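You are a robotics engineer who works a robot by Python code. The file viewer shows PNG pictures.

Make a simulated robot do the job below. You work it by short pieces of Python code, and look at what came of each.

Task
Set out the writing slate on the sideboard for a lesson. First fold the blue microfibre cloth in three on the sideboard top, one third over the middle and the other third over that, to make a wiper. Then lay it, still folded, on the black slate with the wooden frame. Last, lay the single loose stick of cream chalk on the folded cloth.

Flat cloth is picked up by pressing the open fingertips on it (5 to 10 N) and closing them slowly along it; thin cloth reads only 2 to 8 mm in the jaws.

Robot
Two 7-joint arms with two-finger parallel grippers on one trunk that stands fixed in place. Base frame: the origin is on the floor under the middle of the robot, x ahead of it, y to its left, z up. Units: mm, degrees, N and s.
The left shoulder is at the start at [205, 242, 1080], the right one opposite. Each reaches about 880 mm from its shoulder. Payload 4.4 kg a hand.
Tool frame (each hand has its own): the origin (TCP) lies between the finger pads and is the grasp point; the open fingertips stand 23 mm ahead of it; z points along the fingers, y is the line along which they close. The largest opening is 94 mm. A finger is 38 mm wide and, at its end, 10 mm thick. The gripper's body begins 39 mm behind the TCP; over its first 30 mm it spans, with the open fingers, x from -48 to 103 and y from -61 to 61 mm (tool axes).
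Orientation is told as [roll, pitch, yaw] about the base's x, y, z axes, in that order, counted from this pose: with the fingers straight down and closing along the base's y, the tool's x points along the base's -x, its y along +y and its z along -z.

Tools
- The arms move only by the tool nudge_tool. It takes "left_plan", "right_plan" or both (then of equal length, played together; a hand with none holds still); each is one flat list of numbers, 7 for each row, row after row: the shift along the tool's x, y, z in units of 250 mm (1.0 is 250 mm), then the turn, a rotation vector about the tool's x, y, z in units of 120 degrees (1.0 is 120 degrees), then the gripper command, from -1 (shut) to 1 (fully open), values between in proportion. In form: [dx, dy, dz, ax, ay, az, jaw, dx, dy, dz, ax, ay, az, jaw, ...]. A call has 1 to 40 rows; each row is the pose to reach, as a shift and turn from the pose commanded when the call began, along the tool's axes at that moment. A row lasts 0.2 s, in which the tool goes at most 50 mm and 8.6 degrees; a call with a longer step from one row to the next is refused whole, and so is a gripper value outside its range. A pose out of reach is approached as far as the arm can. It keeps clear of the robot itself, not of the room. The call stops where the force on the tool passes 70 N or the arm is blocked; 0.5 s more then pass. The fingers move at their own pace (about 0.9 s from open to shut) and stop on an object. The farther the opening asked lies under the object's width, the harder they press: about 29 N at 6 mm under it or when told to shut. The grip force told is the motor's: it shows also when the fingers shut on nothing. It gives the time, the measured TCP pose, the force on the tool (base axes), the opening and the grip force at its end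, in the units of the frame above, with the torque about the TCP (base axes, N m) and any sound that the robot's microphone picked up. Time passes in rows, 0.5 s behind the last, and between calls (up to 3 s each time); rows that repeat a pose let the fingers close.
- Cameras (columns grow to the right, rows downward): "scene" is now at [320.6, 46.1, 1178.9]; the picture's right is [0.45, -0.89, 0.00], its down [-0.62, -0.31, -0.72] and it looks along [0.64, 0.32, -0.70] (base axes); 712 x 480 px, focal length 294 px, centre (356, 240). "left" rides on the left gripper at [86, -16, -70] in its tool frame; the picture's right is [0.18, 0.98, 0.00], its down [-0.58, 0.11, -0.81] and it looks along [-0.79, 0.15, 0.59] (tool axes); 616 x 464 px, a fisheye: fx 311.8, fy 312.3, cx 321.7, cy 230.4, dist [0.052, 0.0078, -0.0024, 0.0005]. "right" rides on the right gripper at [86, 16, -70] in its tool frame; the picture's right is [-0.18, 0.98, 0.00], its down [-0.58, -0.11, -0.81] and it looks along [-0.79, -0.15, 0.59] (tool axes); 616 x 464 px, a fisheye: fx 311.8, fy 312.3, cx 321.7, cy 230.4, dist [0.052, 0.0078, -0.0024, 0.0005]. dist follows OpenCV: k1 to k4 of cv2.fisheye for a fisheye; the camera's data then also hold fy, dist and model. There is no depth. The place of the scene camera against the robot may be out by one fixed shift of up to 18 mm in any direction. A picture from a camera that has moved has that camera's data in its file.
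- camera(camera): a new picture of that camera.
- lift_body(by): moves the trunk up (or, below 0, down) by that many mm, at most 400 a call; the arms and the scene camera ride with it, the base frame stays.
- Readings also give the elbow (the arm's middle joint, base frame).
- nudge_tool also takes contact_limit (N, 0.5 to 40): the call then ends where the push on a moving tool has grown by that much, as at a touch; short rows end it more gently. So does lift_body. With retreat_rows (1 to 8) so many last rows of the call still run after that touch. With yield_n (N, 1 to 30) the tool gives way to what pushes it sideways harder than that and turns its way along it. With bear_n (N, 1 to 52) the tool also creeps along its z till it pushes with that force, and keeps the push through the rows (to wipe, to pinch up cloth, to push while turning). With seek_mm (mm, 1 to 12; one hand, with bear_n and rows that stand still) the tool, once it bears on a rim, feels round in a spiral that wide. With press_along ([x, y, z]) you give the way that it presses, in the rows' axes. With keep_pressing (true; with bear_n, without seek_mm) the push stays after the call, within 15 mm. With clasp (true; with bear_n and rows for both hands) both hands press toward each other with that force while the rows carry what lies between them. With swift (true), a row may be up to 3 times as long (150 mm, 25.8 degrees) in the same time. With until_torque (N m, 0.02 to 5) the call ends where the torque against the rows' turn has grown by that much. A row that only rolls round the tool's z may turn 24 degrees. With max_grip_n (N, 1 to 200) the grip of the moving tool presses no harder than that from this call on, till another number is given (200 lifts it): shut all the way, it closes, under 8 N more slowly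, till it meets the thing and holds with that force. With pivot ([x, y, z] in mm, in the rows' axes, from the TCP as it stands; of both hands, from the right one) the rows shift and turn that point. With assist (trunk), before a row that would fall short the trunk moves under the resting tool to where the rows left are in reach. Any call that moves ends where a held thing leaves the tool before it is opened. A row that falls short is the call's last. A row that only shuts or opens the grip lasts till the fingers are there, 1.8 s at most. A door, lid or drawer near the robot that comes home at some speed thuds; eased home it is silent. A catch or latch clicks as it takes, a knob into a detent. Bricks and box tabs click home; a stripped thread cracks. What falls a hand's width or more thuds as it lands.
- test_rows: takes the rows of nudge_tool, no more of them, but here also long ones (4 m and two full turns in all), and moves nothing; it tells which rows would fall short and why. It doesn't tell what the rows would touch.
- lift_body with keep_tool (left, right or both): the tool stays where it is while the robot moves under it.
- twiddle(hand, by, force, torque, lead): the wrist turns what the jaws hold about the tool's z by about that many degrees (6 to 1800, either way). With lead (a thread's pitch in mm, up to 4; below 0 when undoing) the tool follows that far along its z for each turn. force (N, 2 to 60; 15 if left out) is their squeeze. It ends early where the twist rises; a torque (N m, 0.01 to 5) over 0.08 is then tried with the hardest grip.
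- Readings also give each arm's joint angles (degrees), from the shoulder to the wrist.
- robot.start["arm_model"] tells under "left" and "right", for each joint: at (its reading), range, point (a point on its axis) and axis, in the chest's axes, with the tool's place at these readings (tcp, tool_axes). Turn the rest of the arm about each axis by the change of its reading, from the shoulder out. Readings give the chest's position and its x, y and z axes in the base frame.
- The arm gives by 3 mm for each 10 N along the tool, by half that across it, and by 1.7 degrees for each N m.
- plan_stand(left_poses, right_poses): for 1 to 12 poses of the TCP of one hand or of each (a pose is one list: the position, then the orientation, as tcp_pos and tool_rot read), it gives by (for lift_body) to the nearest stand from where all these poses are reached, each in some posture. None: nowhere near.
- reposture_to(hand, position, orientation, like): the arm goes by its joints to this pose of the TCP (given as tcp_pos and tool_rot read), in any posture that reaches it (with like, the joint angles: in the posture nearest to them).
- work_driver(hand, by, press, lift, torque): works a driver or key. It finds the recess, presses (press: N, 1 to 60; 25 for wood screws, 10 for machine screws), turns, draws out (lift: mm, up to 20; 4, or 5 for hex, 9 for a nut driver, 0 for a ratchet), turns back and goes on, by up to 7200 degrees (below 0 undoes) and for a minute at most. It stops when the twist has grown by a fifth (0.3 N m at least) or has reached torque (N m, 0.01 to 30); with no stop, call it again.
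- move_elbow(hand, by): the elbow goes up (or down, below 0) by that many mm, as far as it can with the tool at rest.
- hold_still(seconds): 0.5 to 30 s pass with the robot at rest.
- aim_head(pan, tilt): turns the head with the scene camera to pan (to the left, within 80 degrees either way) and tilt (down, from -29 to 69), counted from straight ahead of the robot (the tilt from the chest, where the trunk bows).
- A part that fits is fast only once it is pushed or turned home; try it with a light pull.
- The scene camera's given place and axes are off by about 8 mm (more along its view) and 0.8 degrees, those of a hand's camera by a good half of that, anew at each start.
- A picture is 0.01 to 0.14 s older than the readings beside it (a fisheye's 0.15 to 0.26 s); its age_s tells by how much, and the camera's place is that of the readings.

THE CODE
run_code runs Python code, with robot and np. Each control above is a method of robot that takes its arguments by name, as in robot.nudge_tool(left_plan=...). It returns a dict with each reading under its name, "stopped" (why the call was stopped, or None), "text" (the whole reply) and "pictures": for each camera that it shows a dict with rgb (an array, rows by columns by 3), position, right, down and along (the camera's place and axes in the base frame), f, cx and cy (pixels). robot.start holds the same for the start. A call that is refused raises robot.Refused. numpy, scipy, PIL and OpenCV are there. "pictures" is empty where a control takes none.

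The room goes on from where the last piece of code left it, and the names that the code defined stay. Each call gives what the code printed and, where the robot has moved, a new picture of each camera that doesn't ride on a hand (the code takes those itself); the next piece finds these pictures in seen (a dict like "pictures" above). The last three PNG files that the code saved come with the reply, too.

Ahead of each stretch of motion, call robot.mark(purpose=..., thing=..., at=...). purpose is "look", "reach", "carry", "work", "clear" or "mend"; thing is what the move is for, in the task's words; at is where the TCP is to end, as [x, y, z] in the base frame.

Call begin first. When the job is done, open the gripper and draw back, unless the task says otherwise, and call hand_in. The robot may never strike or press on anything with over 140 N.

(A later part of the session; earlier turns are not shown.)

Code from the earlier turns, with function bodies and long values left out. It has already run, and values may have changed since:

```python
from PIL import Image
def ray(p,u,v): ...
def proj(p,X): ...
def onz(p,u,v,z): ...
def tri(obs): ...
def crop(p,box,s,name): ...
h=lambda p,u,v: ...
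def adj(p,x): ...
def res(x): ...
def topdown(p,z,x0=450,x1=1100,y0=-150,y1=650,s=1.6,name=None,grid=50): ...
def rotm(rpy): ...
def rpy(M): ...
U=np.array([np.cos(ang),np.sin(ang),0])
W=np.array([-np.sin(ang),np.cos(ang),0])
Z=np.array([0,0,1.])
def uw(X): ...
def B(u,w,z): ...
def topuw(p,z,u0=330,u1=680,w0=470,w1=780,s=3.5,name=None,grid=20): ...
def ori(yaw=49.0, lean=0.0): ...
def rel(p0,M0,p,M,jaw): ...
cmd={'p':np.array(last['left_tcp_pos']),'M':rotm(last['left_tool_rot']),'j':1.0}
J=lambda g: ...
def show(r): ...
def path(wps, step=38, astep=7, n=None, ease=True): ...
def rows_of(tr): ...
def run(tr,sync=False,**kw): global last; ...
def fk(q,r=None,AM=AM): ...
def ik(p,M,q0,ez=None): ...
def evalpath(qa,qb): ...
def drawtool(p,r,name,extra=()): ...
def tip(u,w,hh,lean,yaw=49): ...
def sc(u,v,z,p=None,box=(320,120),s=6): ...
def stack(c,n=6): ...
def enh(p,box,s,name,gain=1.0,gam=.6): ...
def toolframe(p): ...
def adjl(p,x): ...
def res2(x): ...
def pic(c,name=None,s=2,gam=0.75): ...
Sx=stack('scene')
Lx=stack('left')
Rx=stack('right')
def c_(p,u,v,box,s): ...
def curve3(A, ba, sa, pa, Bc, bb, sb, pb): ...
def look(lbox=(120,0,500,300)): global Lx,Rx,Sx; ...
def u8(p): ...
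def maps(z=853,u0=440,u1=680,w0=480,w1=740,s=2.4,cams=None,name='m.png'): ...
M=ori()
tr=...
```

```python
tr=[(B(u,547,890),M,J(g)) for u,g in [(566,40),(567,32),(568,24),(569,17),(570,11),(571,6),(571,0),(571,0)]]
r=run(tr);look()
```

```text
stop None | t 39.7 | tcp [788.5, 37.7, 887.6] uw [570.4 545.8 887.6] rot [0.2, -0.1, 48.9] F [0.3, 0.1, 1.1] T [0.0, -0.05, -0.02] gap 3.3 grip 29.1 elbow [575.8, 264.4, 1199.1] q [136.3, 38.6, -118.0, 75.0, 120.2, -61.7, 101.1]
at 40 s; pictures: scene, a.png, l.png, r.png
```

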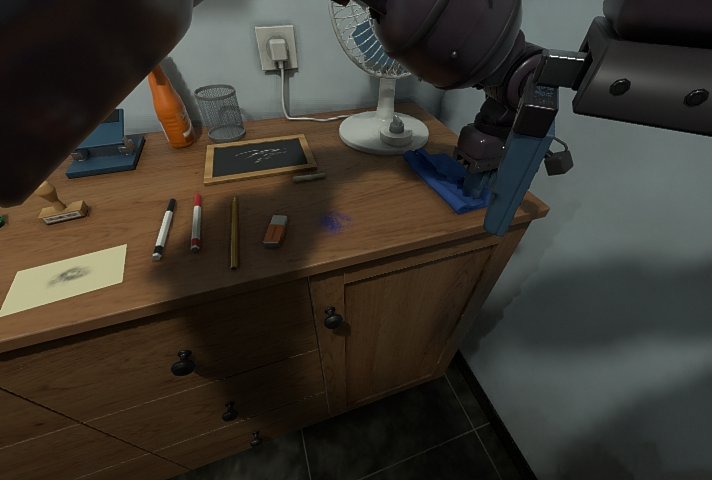

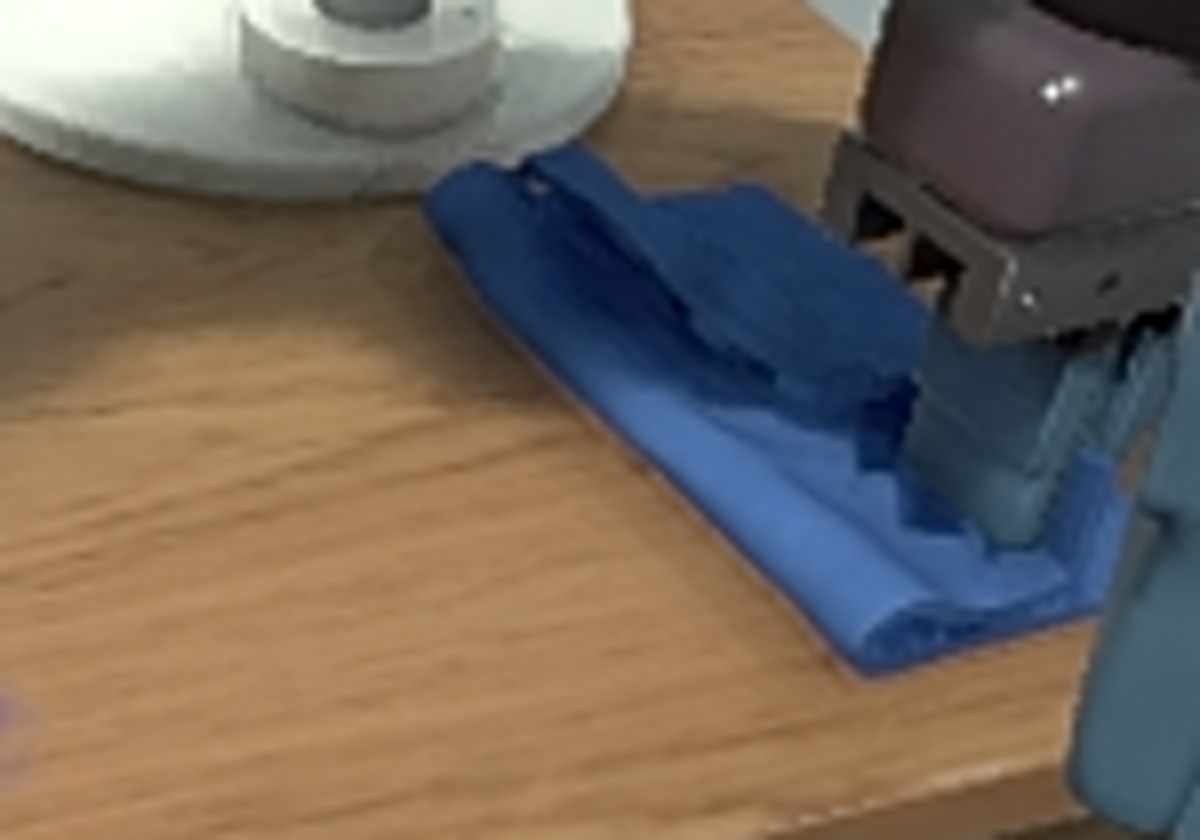

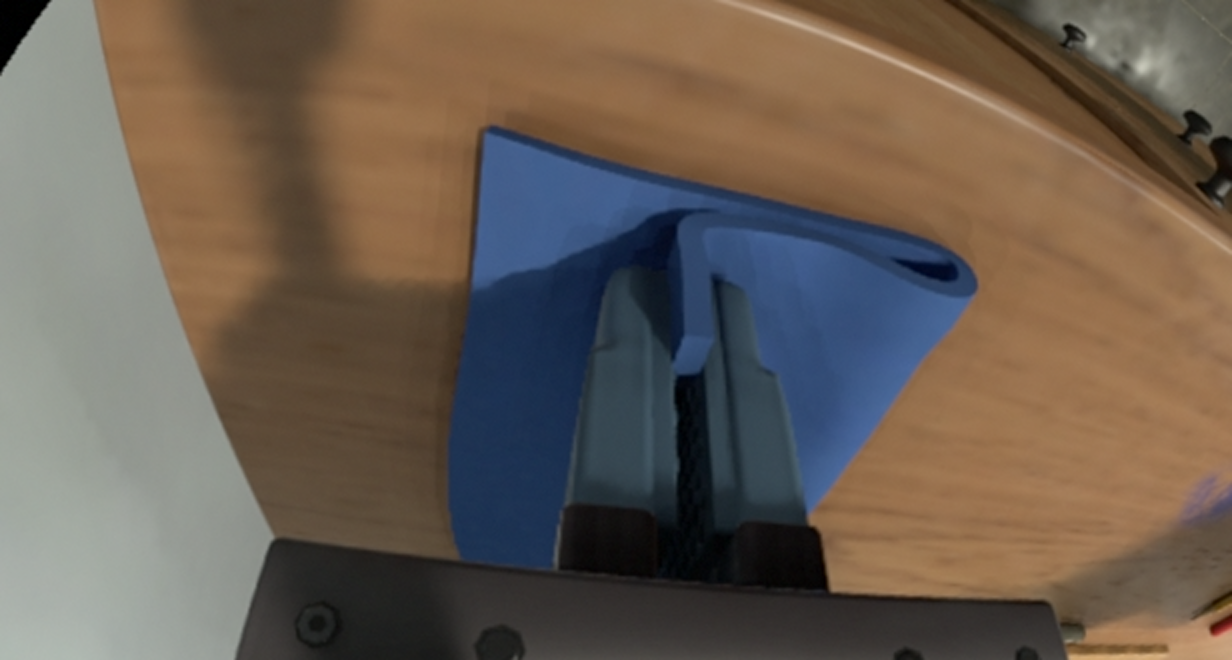

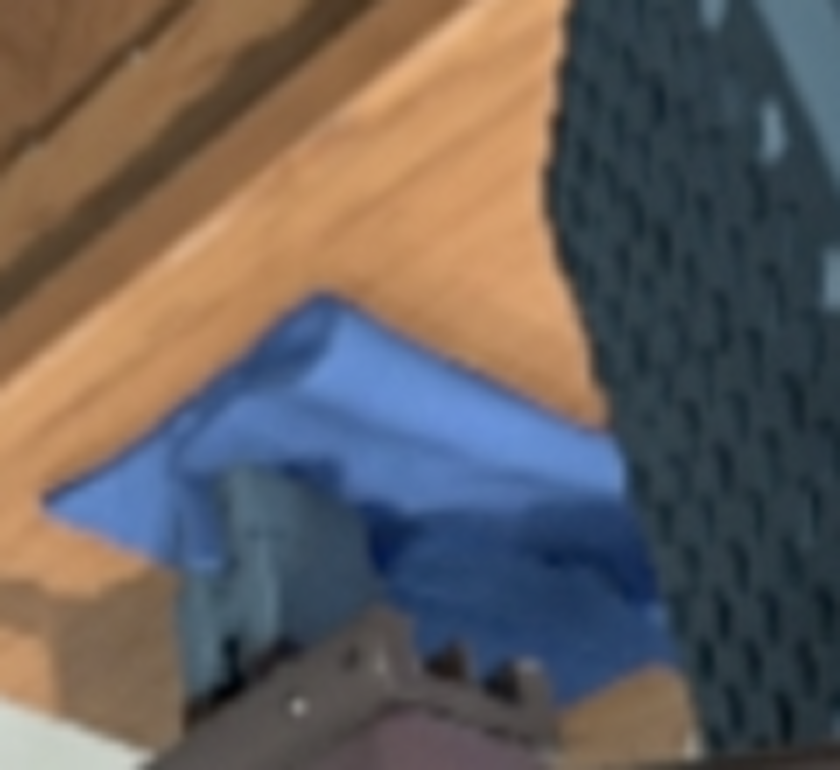

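```python
Sx=stack('scene',12);enh(Sx,(415,140,490,205),16,'a.png',3.0,.9)
Rx=stack('right',12);enh(Rx,(385,205,460,265),16,'r.png',2.6,.9)
bs=(350,130)
for uv in[(690,315),(775,385),(860,430),(905,380)]:
    print(uv,[uw(onz(*c_(Sx,*uv,bs,8),z)) for z in (862,870,880)])
```

```text
(690, 315) [array([555.7, 639.4, 862. ]), array([546.6, 628.6, 870. ]), array([535.3, 615.1, 880. ])]
(775, 385) [array([556.8, 605.7, 862. ]), array([547.7, 595.8, 870. ]), array([536.3, 583.4, 880. ])]
(860, 430) [array([563.9, 582.8, 862. ]), array([554.6, 573.5, 870. ]), array([543. , 561.9, 880. ])]
(905, 380) [array([586.6, 596.2, 862. ]), array([576.7, 586.6, 870. ]), array([564.3, 574.5, 880. ])]
at 40 s; pictures: a.png, r.png
```

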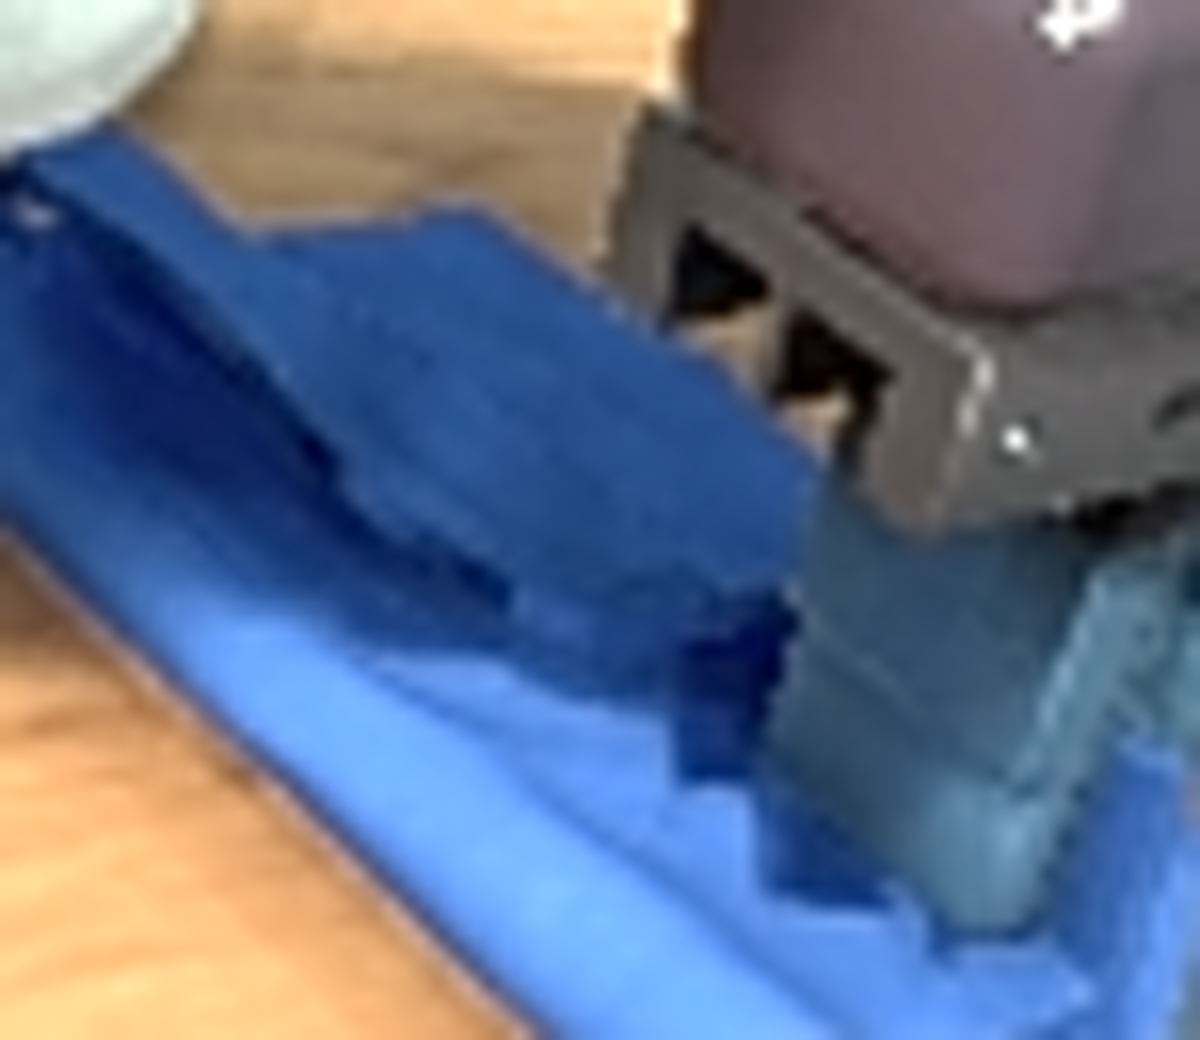

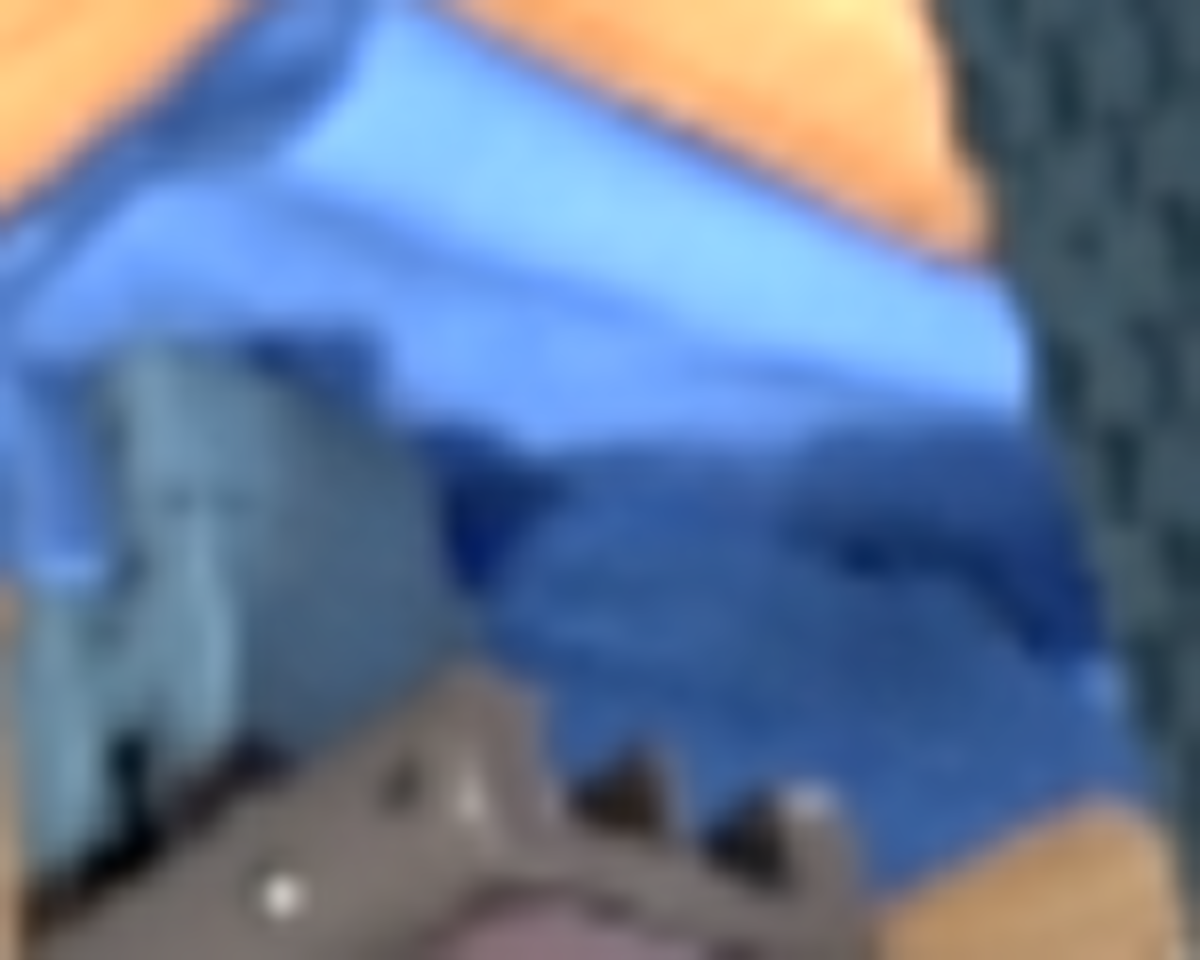

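```python
a=tip(568,547,17,0);b=tip(566,556,42,0);c=tip(545,600,40,-4);d=tip(537,612,22,-7)
robot.mark(purpose='mend',thing='blue microfibre cloth',at=d[0].round().tolist())
tr=[(a[0],a[1],J(16)),(a[0]-U,a[1],J(28)),(a[0]-U+2*Z,a[1],J(30))]
sv=dict(cmd);cmd.update(p=tr[-1][0],M=tr[-1][1],j=J(30))
tr+=path([(b[0],b[1],J(30)),(c[0],c[1],J(3)),(d[0],d[1],J(3))],n=9);cmd.update(sv)
r=run(tr);look()
```

```text
stop None | t 43.0 | tcp [804.5, 110.1, 890.3] uw [534.9 610.9 890.3] rot [-7.0, -0.2, 48.9] F [-0.2, 0.4, -0.4] T [-0.01, -0.03, -0.03] gap 11.1 grip 0.0 elbow [562.7, 333.9, 1208.0] q [135.8, 49.2, -119.0, 81.3, 115.9, -53.9, 97.6]
at 43 s; pictures: scene, a.png, l.png, r.png
```

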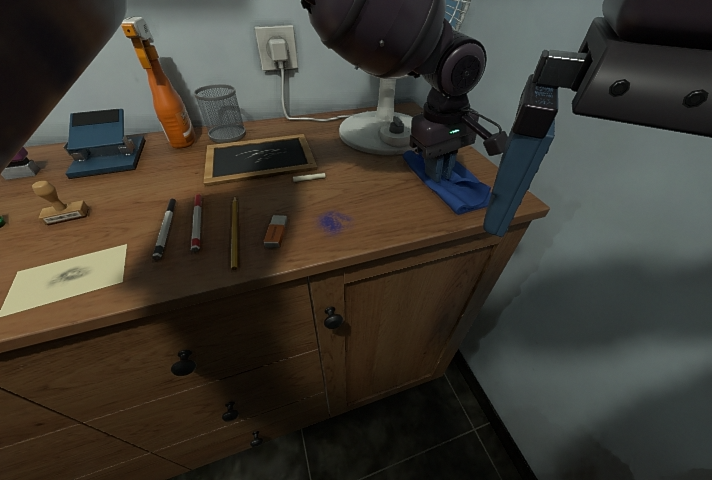

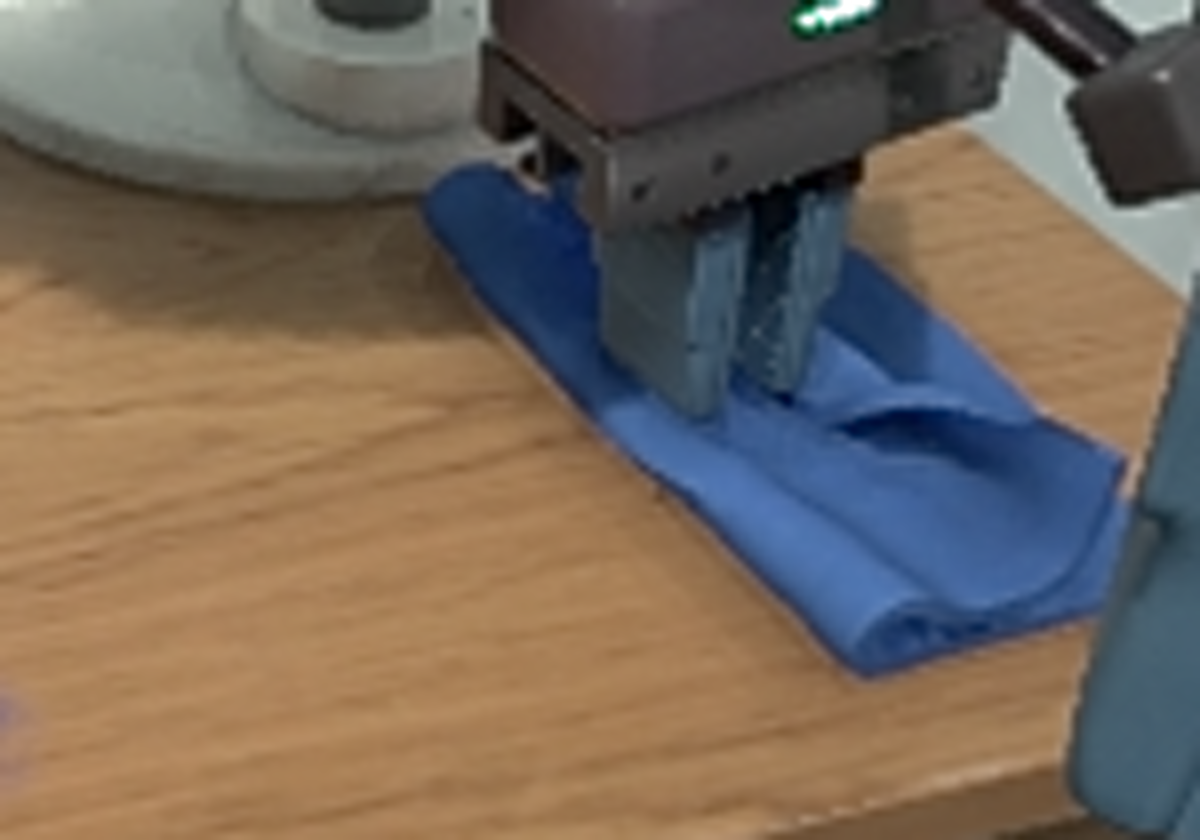

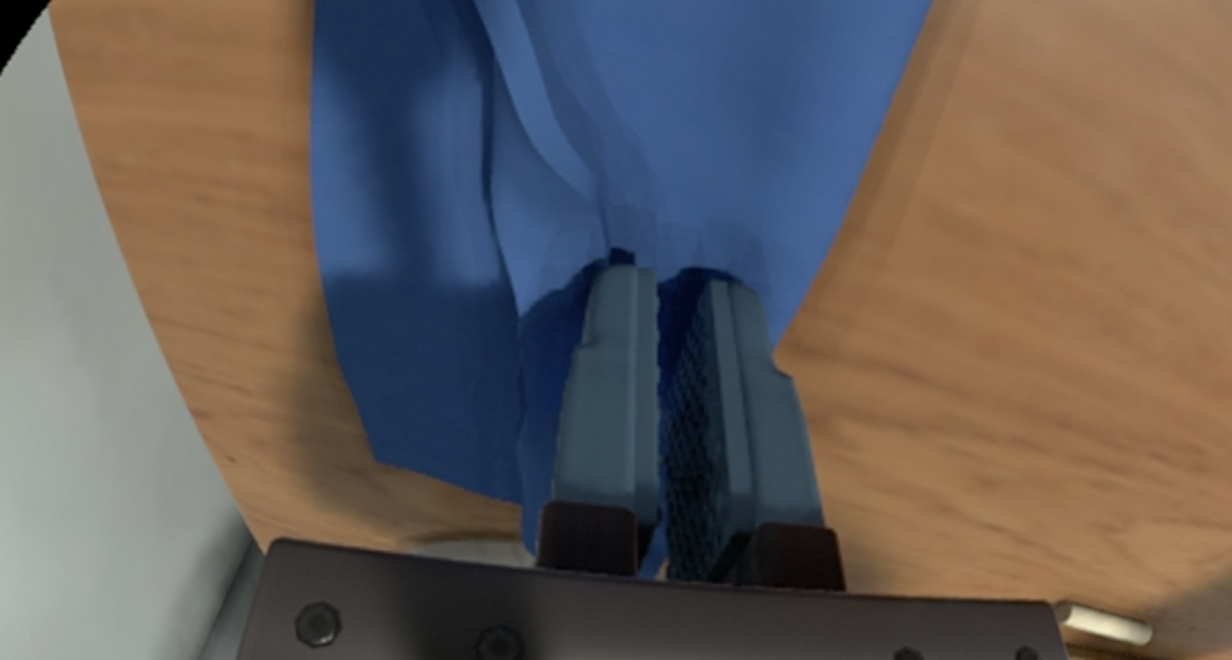

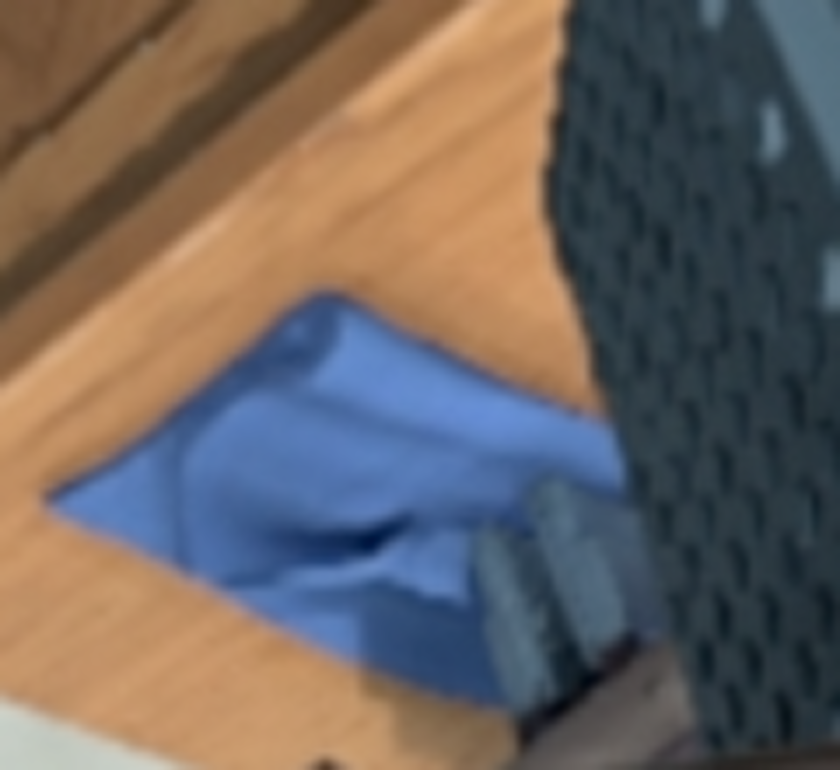

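```python
r=robot.camera(camera='left');print(r.get('left_finger_gap'))
tr=[tip(538,612,hh,-7)+(J(3),) for hh in (15,11,8,5,3)]
r=run(tr,contact_limit=3)
p0=cmd['p'].copy();M=cmd['M']
g0=r['left_finger_gap']
gs=[3,3,8,13,18,23,28,33,38,43,48,53,58,58]
tr=[(p0-M[:,1]*(g-3)/2,M,J(g)) for g in gs]
robot.mark(purpose='mend',thing='blue microfibre cloth',at=tr[-1][0].round().tolist())
r=run(tr,bear_n=5);look()
```

```text
None
clock: 44.4
stop stopped in row 4 (left hand): the force on the tool changed by as much as was asked; the commanded pose now lies on the row's line, as far along as the tool got | t 44.4 | tcp [805.3, 108.3, 881.9] uw [536.7 610.1 881.9] rot [-7.1, -0.2, 48.9] F [1.1, -0.1, 2.7] T [-0.03, -0.05, -0.01] gap 3.0 grip 0.1 elbow [564.3, 332.7, 1200.4] q [134.9, 48.8, -118.8, 81.0, 115.2, -53.3, 97.8]
clock: 48.0
stop None | t 48.0 | tcp [826.8, 92.6, 884.0] uw [563.2 612.3 884. ] rot [-6.9, -0.4, 49.0] F [0.3, 0.3, 4.4] T [0.08, 0.09, -0.02] gap 57.2 grip 0.0 elbow [571.9, 310.0, 1188.8] q [133.2, 45.2, -116.6, 74.2, 116.5, -56.0, 95.7]
at 48 s; pictures: scene, a.png, l.png, r.png
```

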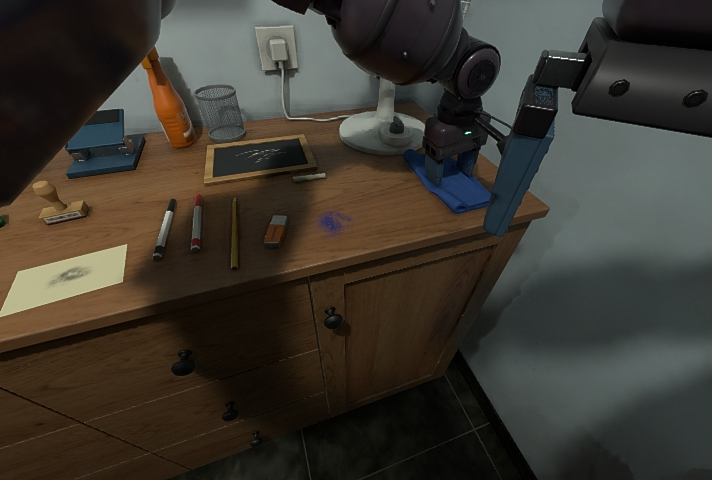

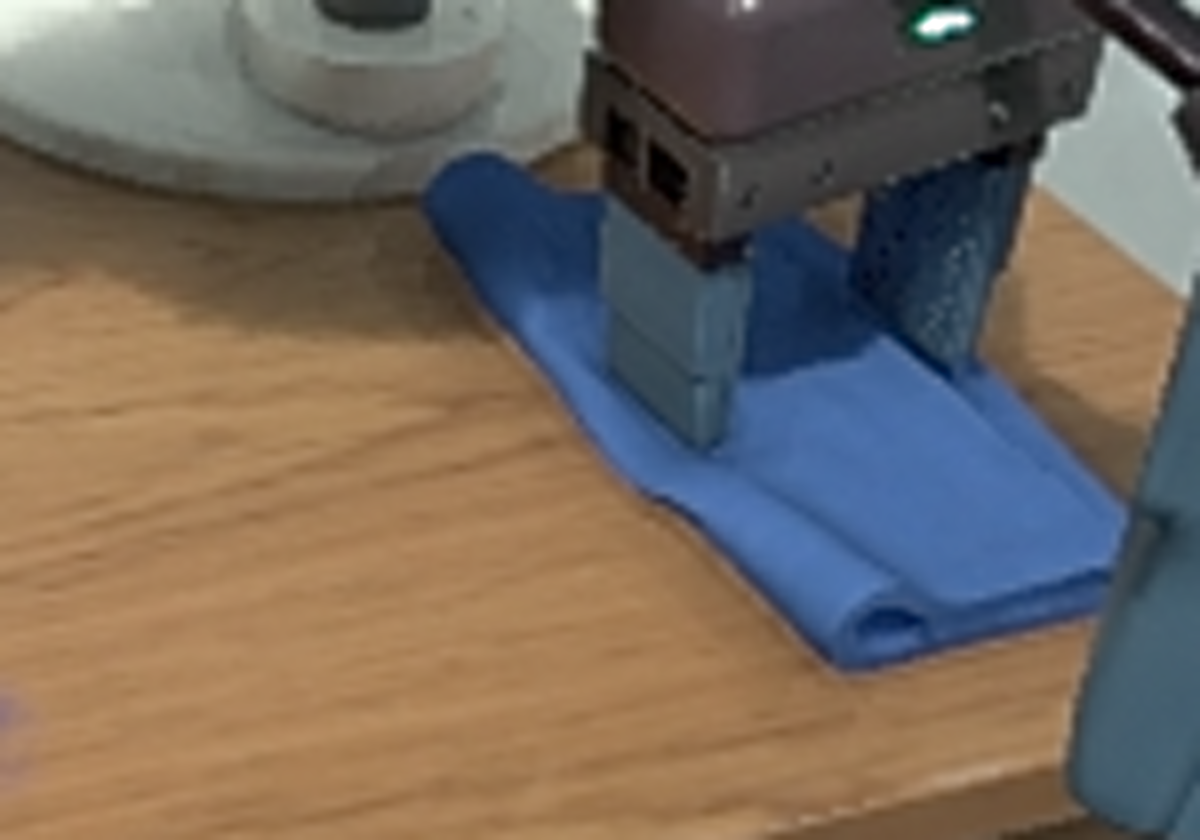

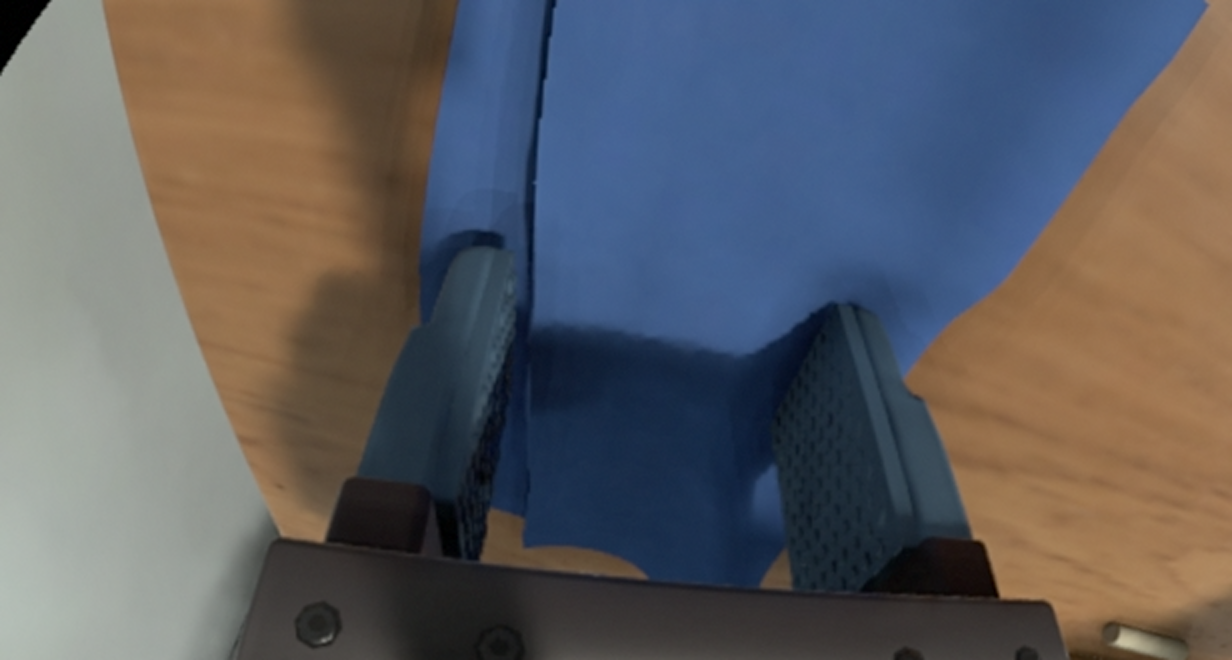

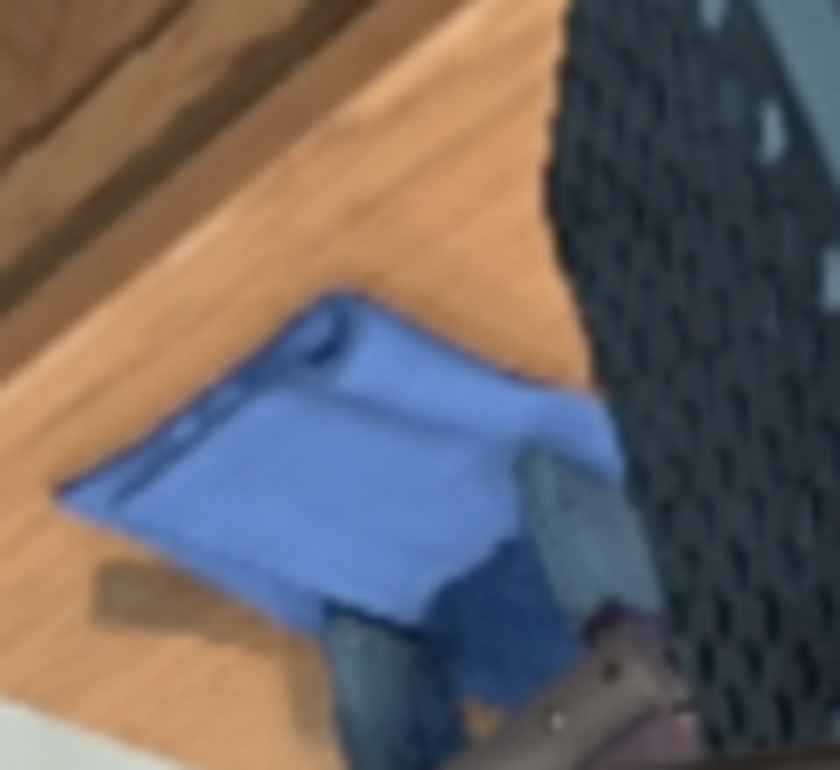

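```python
a=topuw(u8(Lx),857,470,660,520,740,3.5);b=topuw(u8(Lx),853.7,470,660,520,740,3.5)
Image.fromarray(np.hstack([a,b])).save('m.png')
maps(855,name='m2.png',cams=(Sx,Rx),s=3)
```

```text
at 48 s; pictures: m.png, m2.png
```

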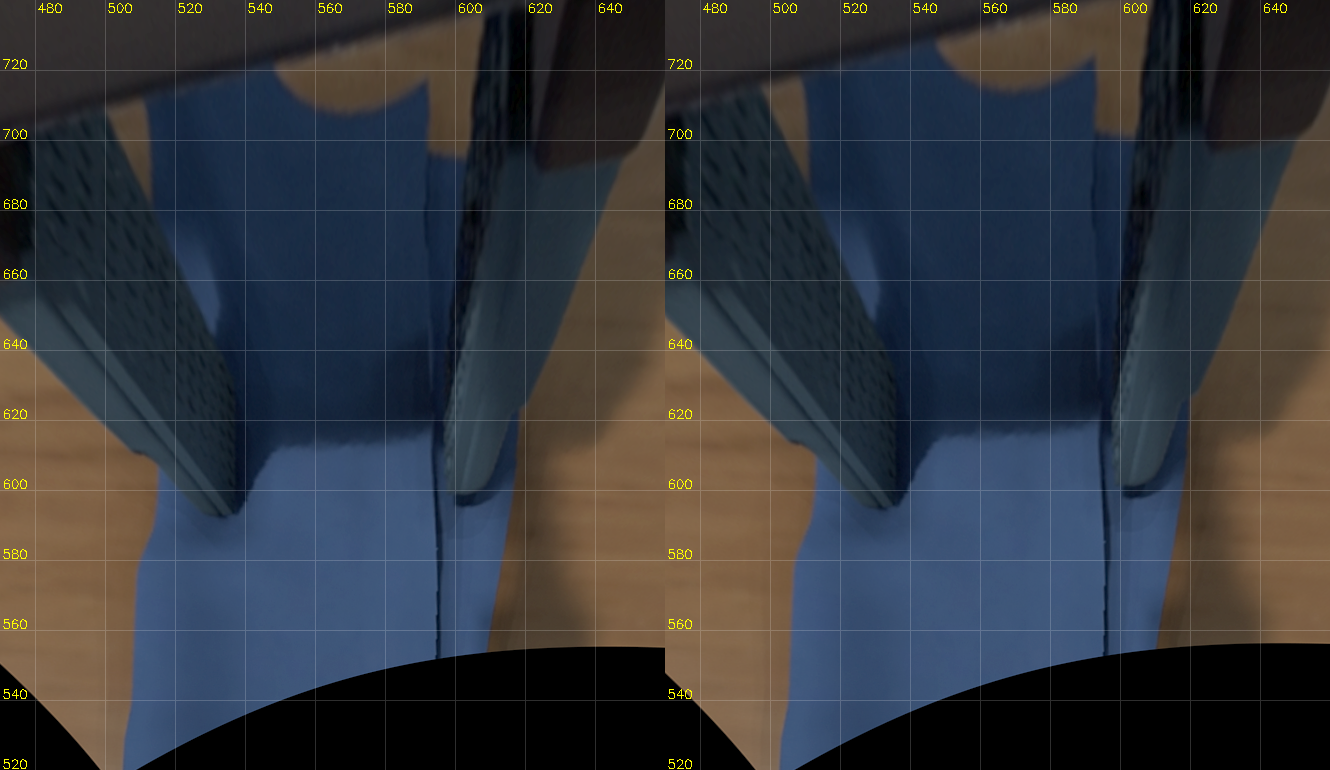

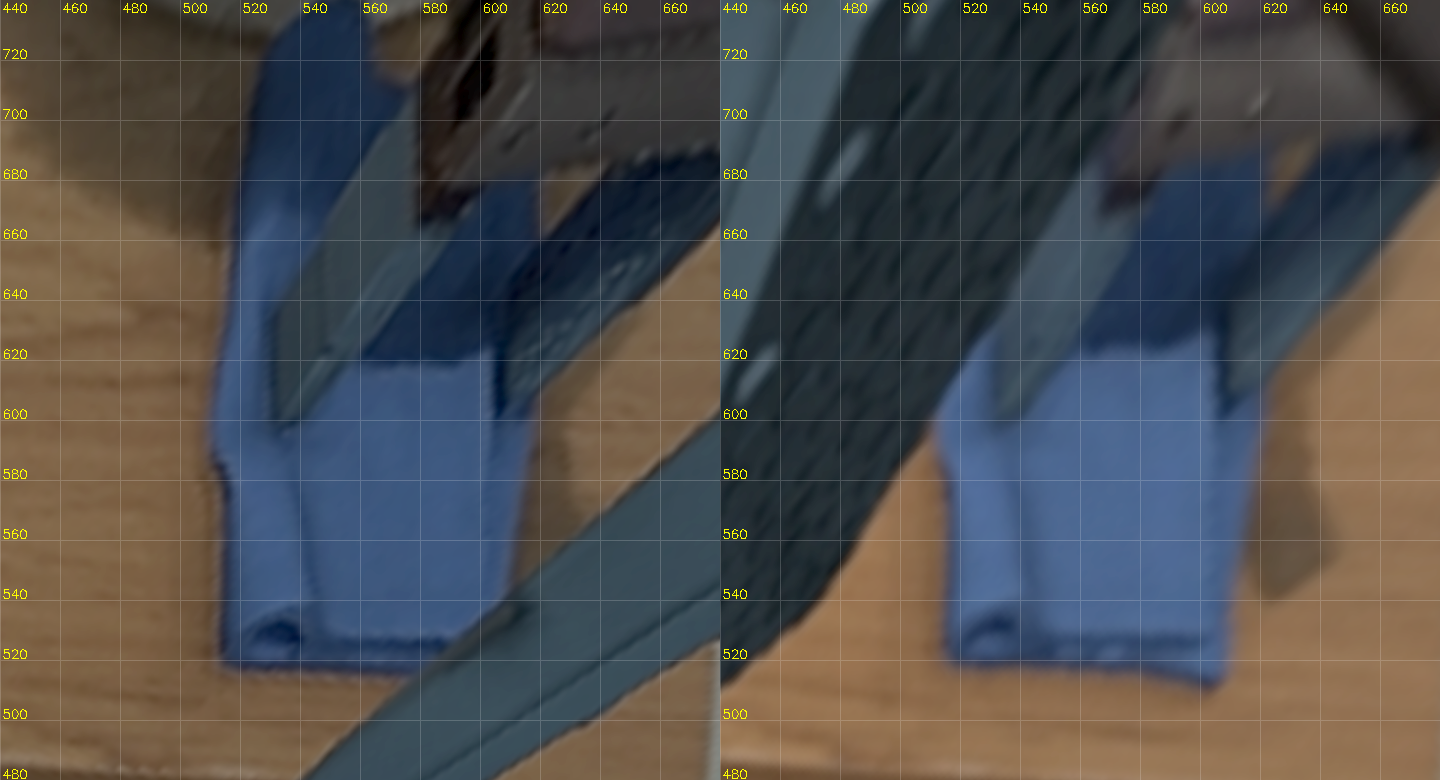

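```python
def pinpose(up,w,zp,g,dh=3.1):
    # inner (+U) finger's contact point fixed at (up,w,zp)
    ln=np.degrees(np.arcsin(dh/(g+5)));M=ori(49,ln)
    return B(up,w,zp)+M[:,1]*(g/2+5)-23*M[:,2],M
a=tip(570,612,24,-3);b=pinpose(607,612,869,18);c=pinpose(607,612,861,18)
robot.mark(purpose='mend',thing='blue microfibre cloth',at=c[0].round().tolist())
r=run(path([(a[0],a[1],J(45)),(b[0],b[1],J(18)),(c[0],c[1],J(18))],n=7))
tr=[pinpose(607,612,z,18)+(J(18),) for z in (857,854,851,848)]
r=run(tr,contact_limit=3);look()
```

```text
stop None | t 49.7 | tcp [851.7, 71.0, 882.9] uw [596.2 612.3 882.9] rot [7.8, -0.3, 48.9] F [0.2, -0.7, -0.3] T [-0.01, -0.01, -0.05] gap 17.8 grip 0.1 elbow [589.4, 235.2, 1150.1] q [129.4, 32.2, -114.6, 50.6, 122.4, -77.2, 86.4]
clock: 50.9
stop stopped in row 4 (left hand): the force on the tool changed by as much as was asked; the commanded pose now lies on the row's line, as far along as the tool got | t 50.9 | tcp [850.7, 69.4, 880.8] uw [596.5 610.5 880.8] rot [7.7, -0.2, 49.0] F [0.2, -0.4, 2.2] T [-0.01, -0.02, -0.01] gap 17.8 grip 0.0 elbow [590.8, 235.1, 1145.7] q [129.0, 32.1, -114.3, 50.5, 122.0, -77.0, 86.5]
at 51 s; pictures: scene, a.png, l.png, r.png
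```

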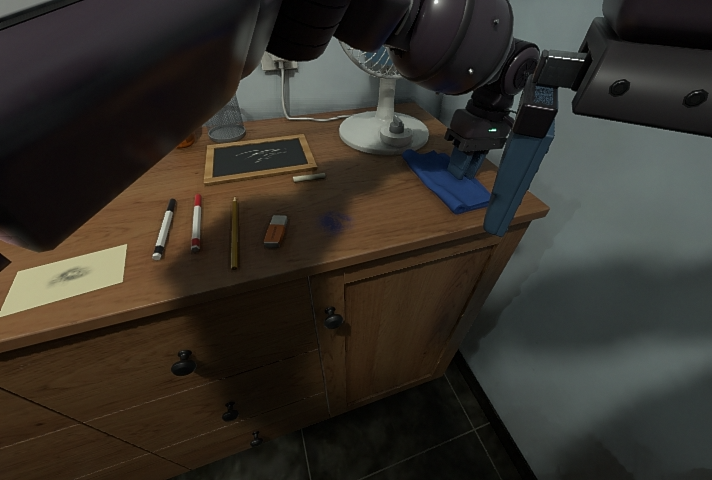

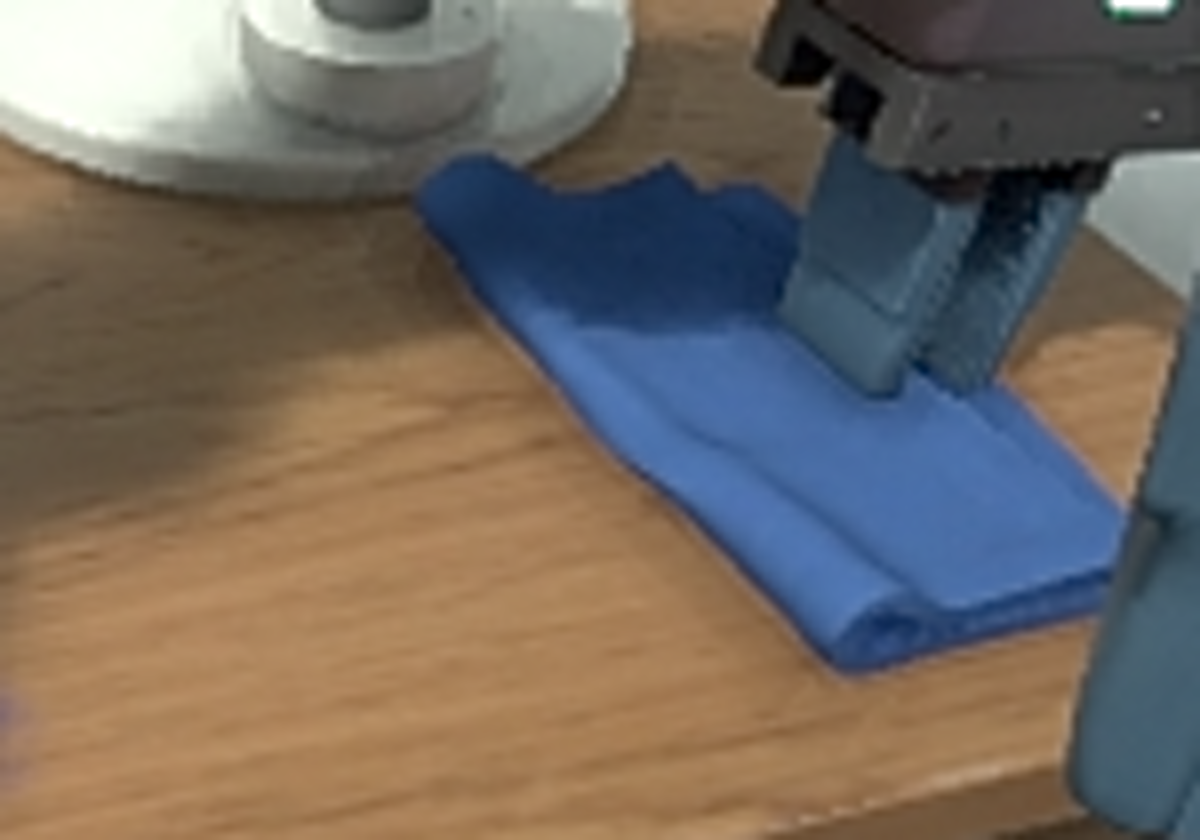

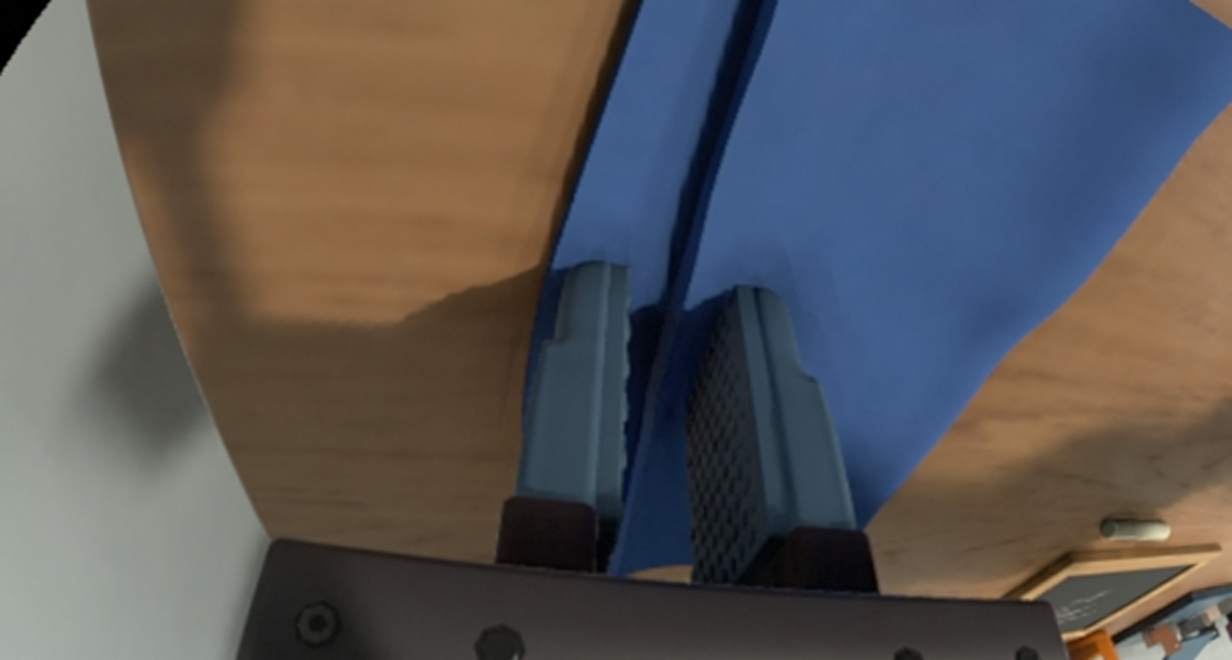

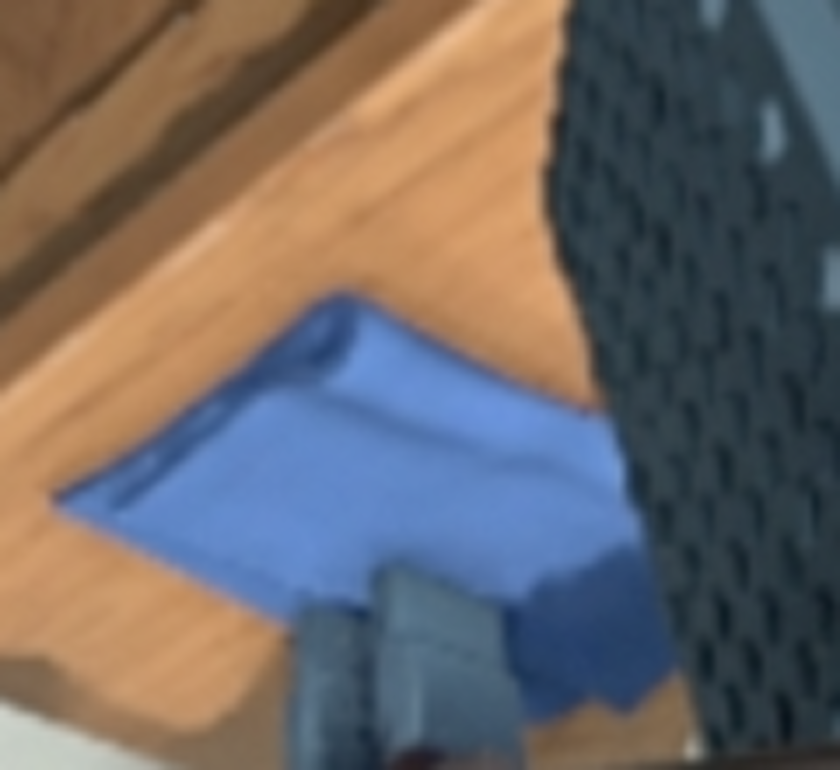

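```python
def pinstroke(gs,dh,F):
    p0=cmd['p'].copy();M0=cmd['M'];c0=p0-M0[:,1]*(gs[0]/2+5)+23*M0[:,2];k=uw(c0)
    tr=[pinpose(k[0],k[1],c0[2],g,dh)+(J(gs[min(i+1,len(gs)-1)]),) for i,g in enumerate(gs)]
    robot.mark(purpose='mend',thing='blue microfibre cloth',at=tr[-1][0].round().tolist())
    return run(tr,bear_n=F)
r=pinstroke([18,18,22,26,31,36,40,40,40],3.5,4);print(np.dot(r['left_torque'],W));look()
```

```text
clock: 53.1
stop None | t 53.1 | tcp [841.9, 78.2, 880.4] uw [584.1 611.4 880.4] rot [4.2, -0.3, 48.9] F [0.5, -1.3, 3.2] T [0.0, -0.01, -0.02] gap 39.8 grip 0.0 elbow [584.3, 259.7, 1156.2] q [130.0, 36.6, -114.2, 58.8, 120.1, -71.5, 89.8]
-0.00754709580222772
at 53 s; pictures: scene, a.png, l.png, r.png
```

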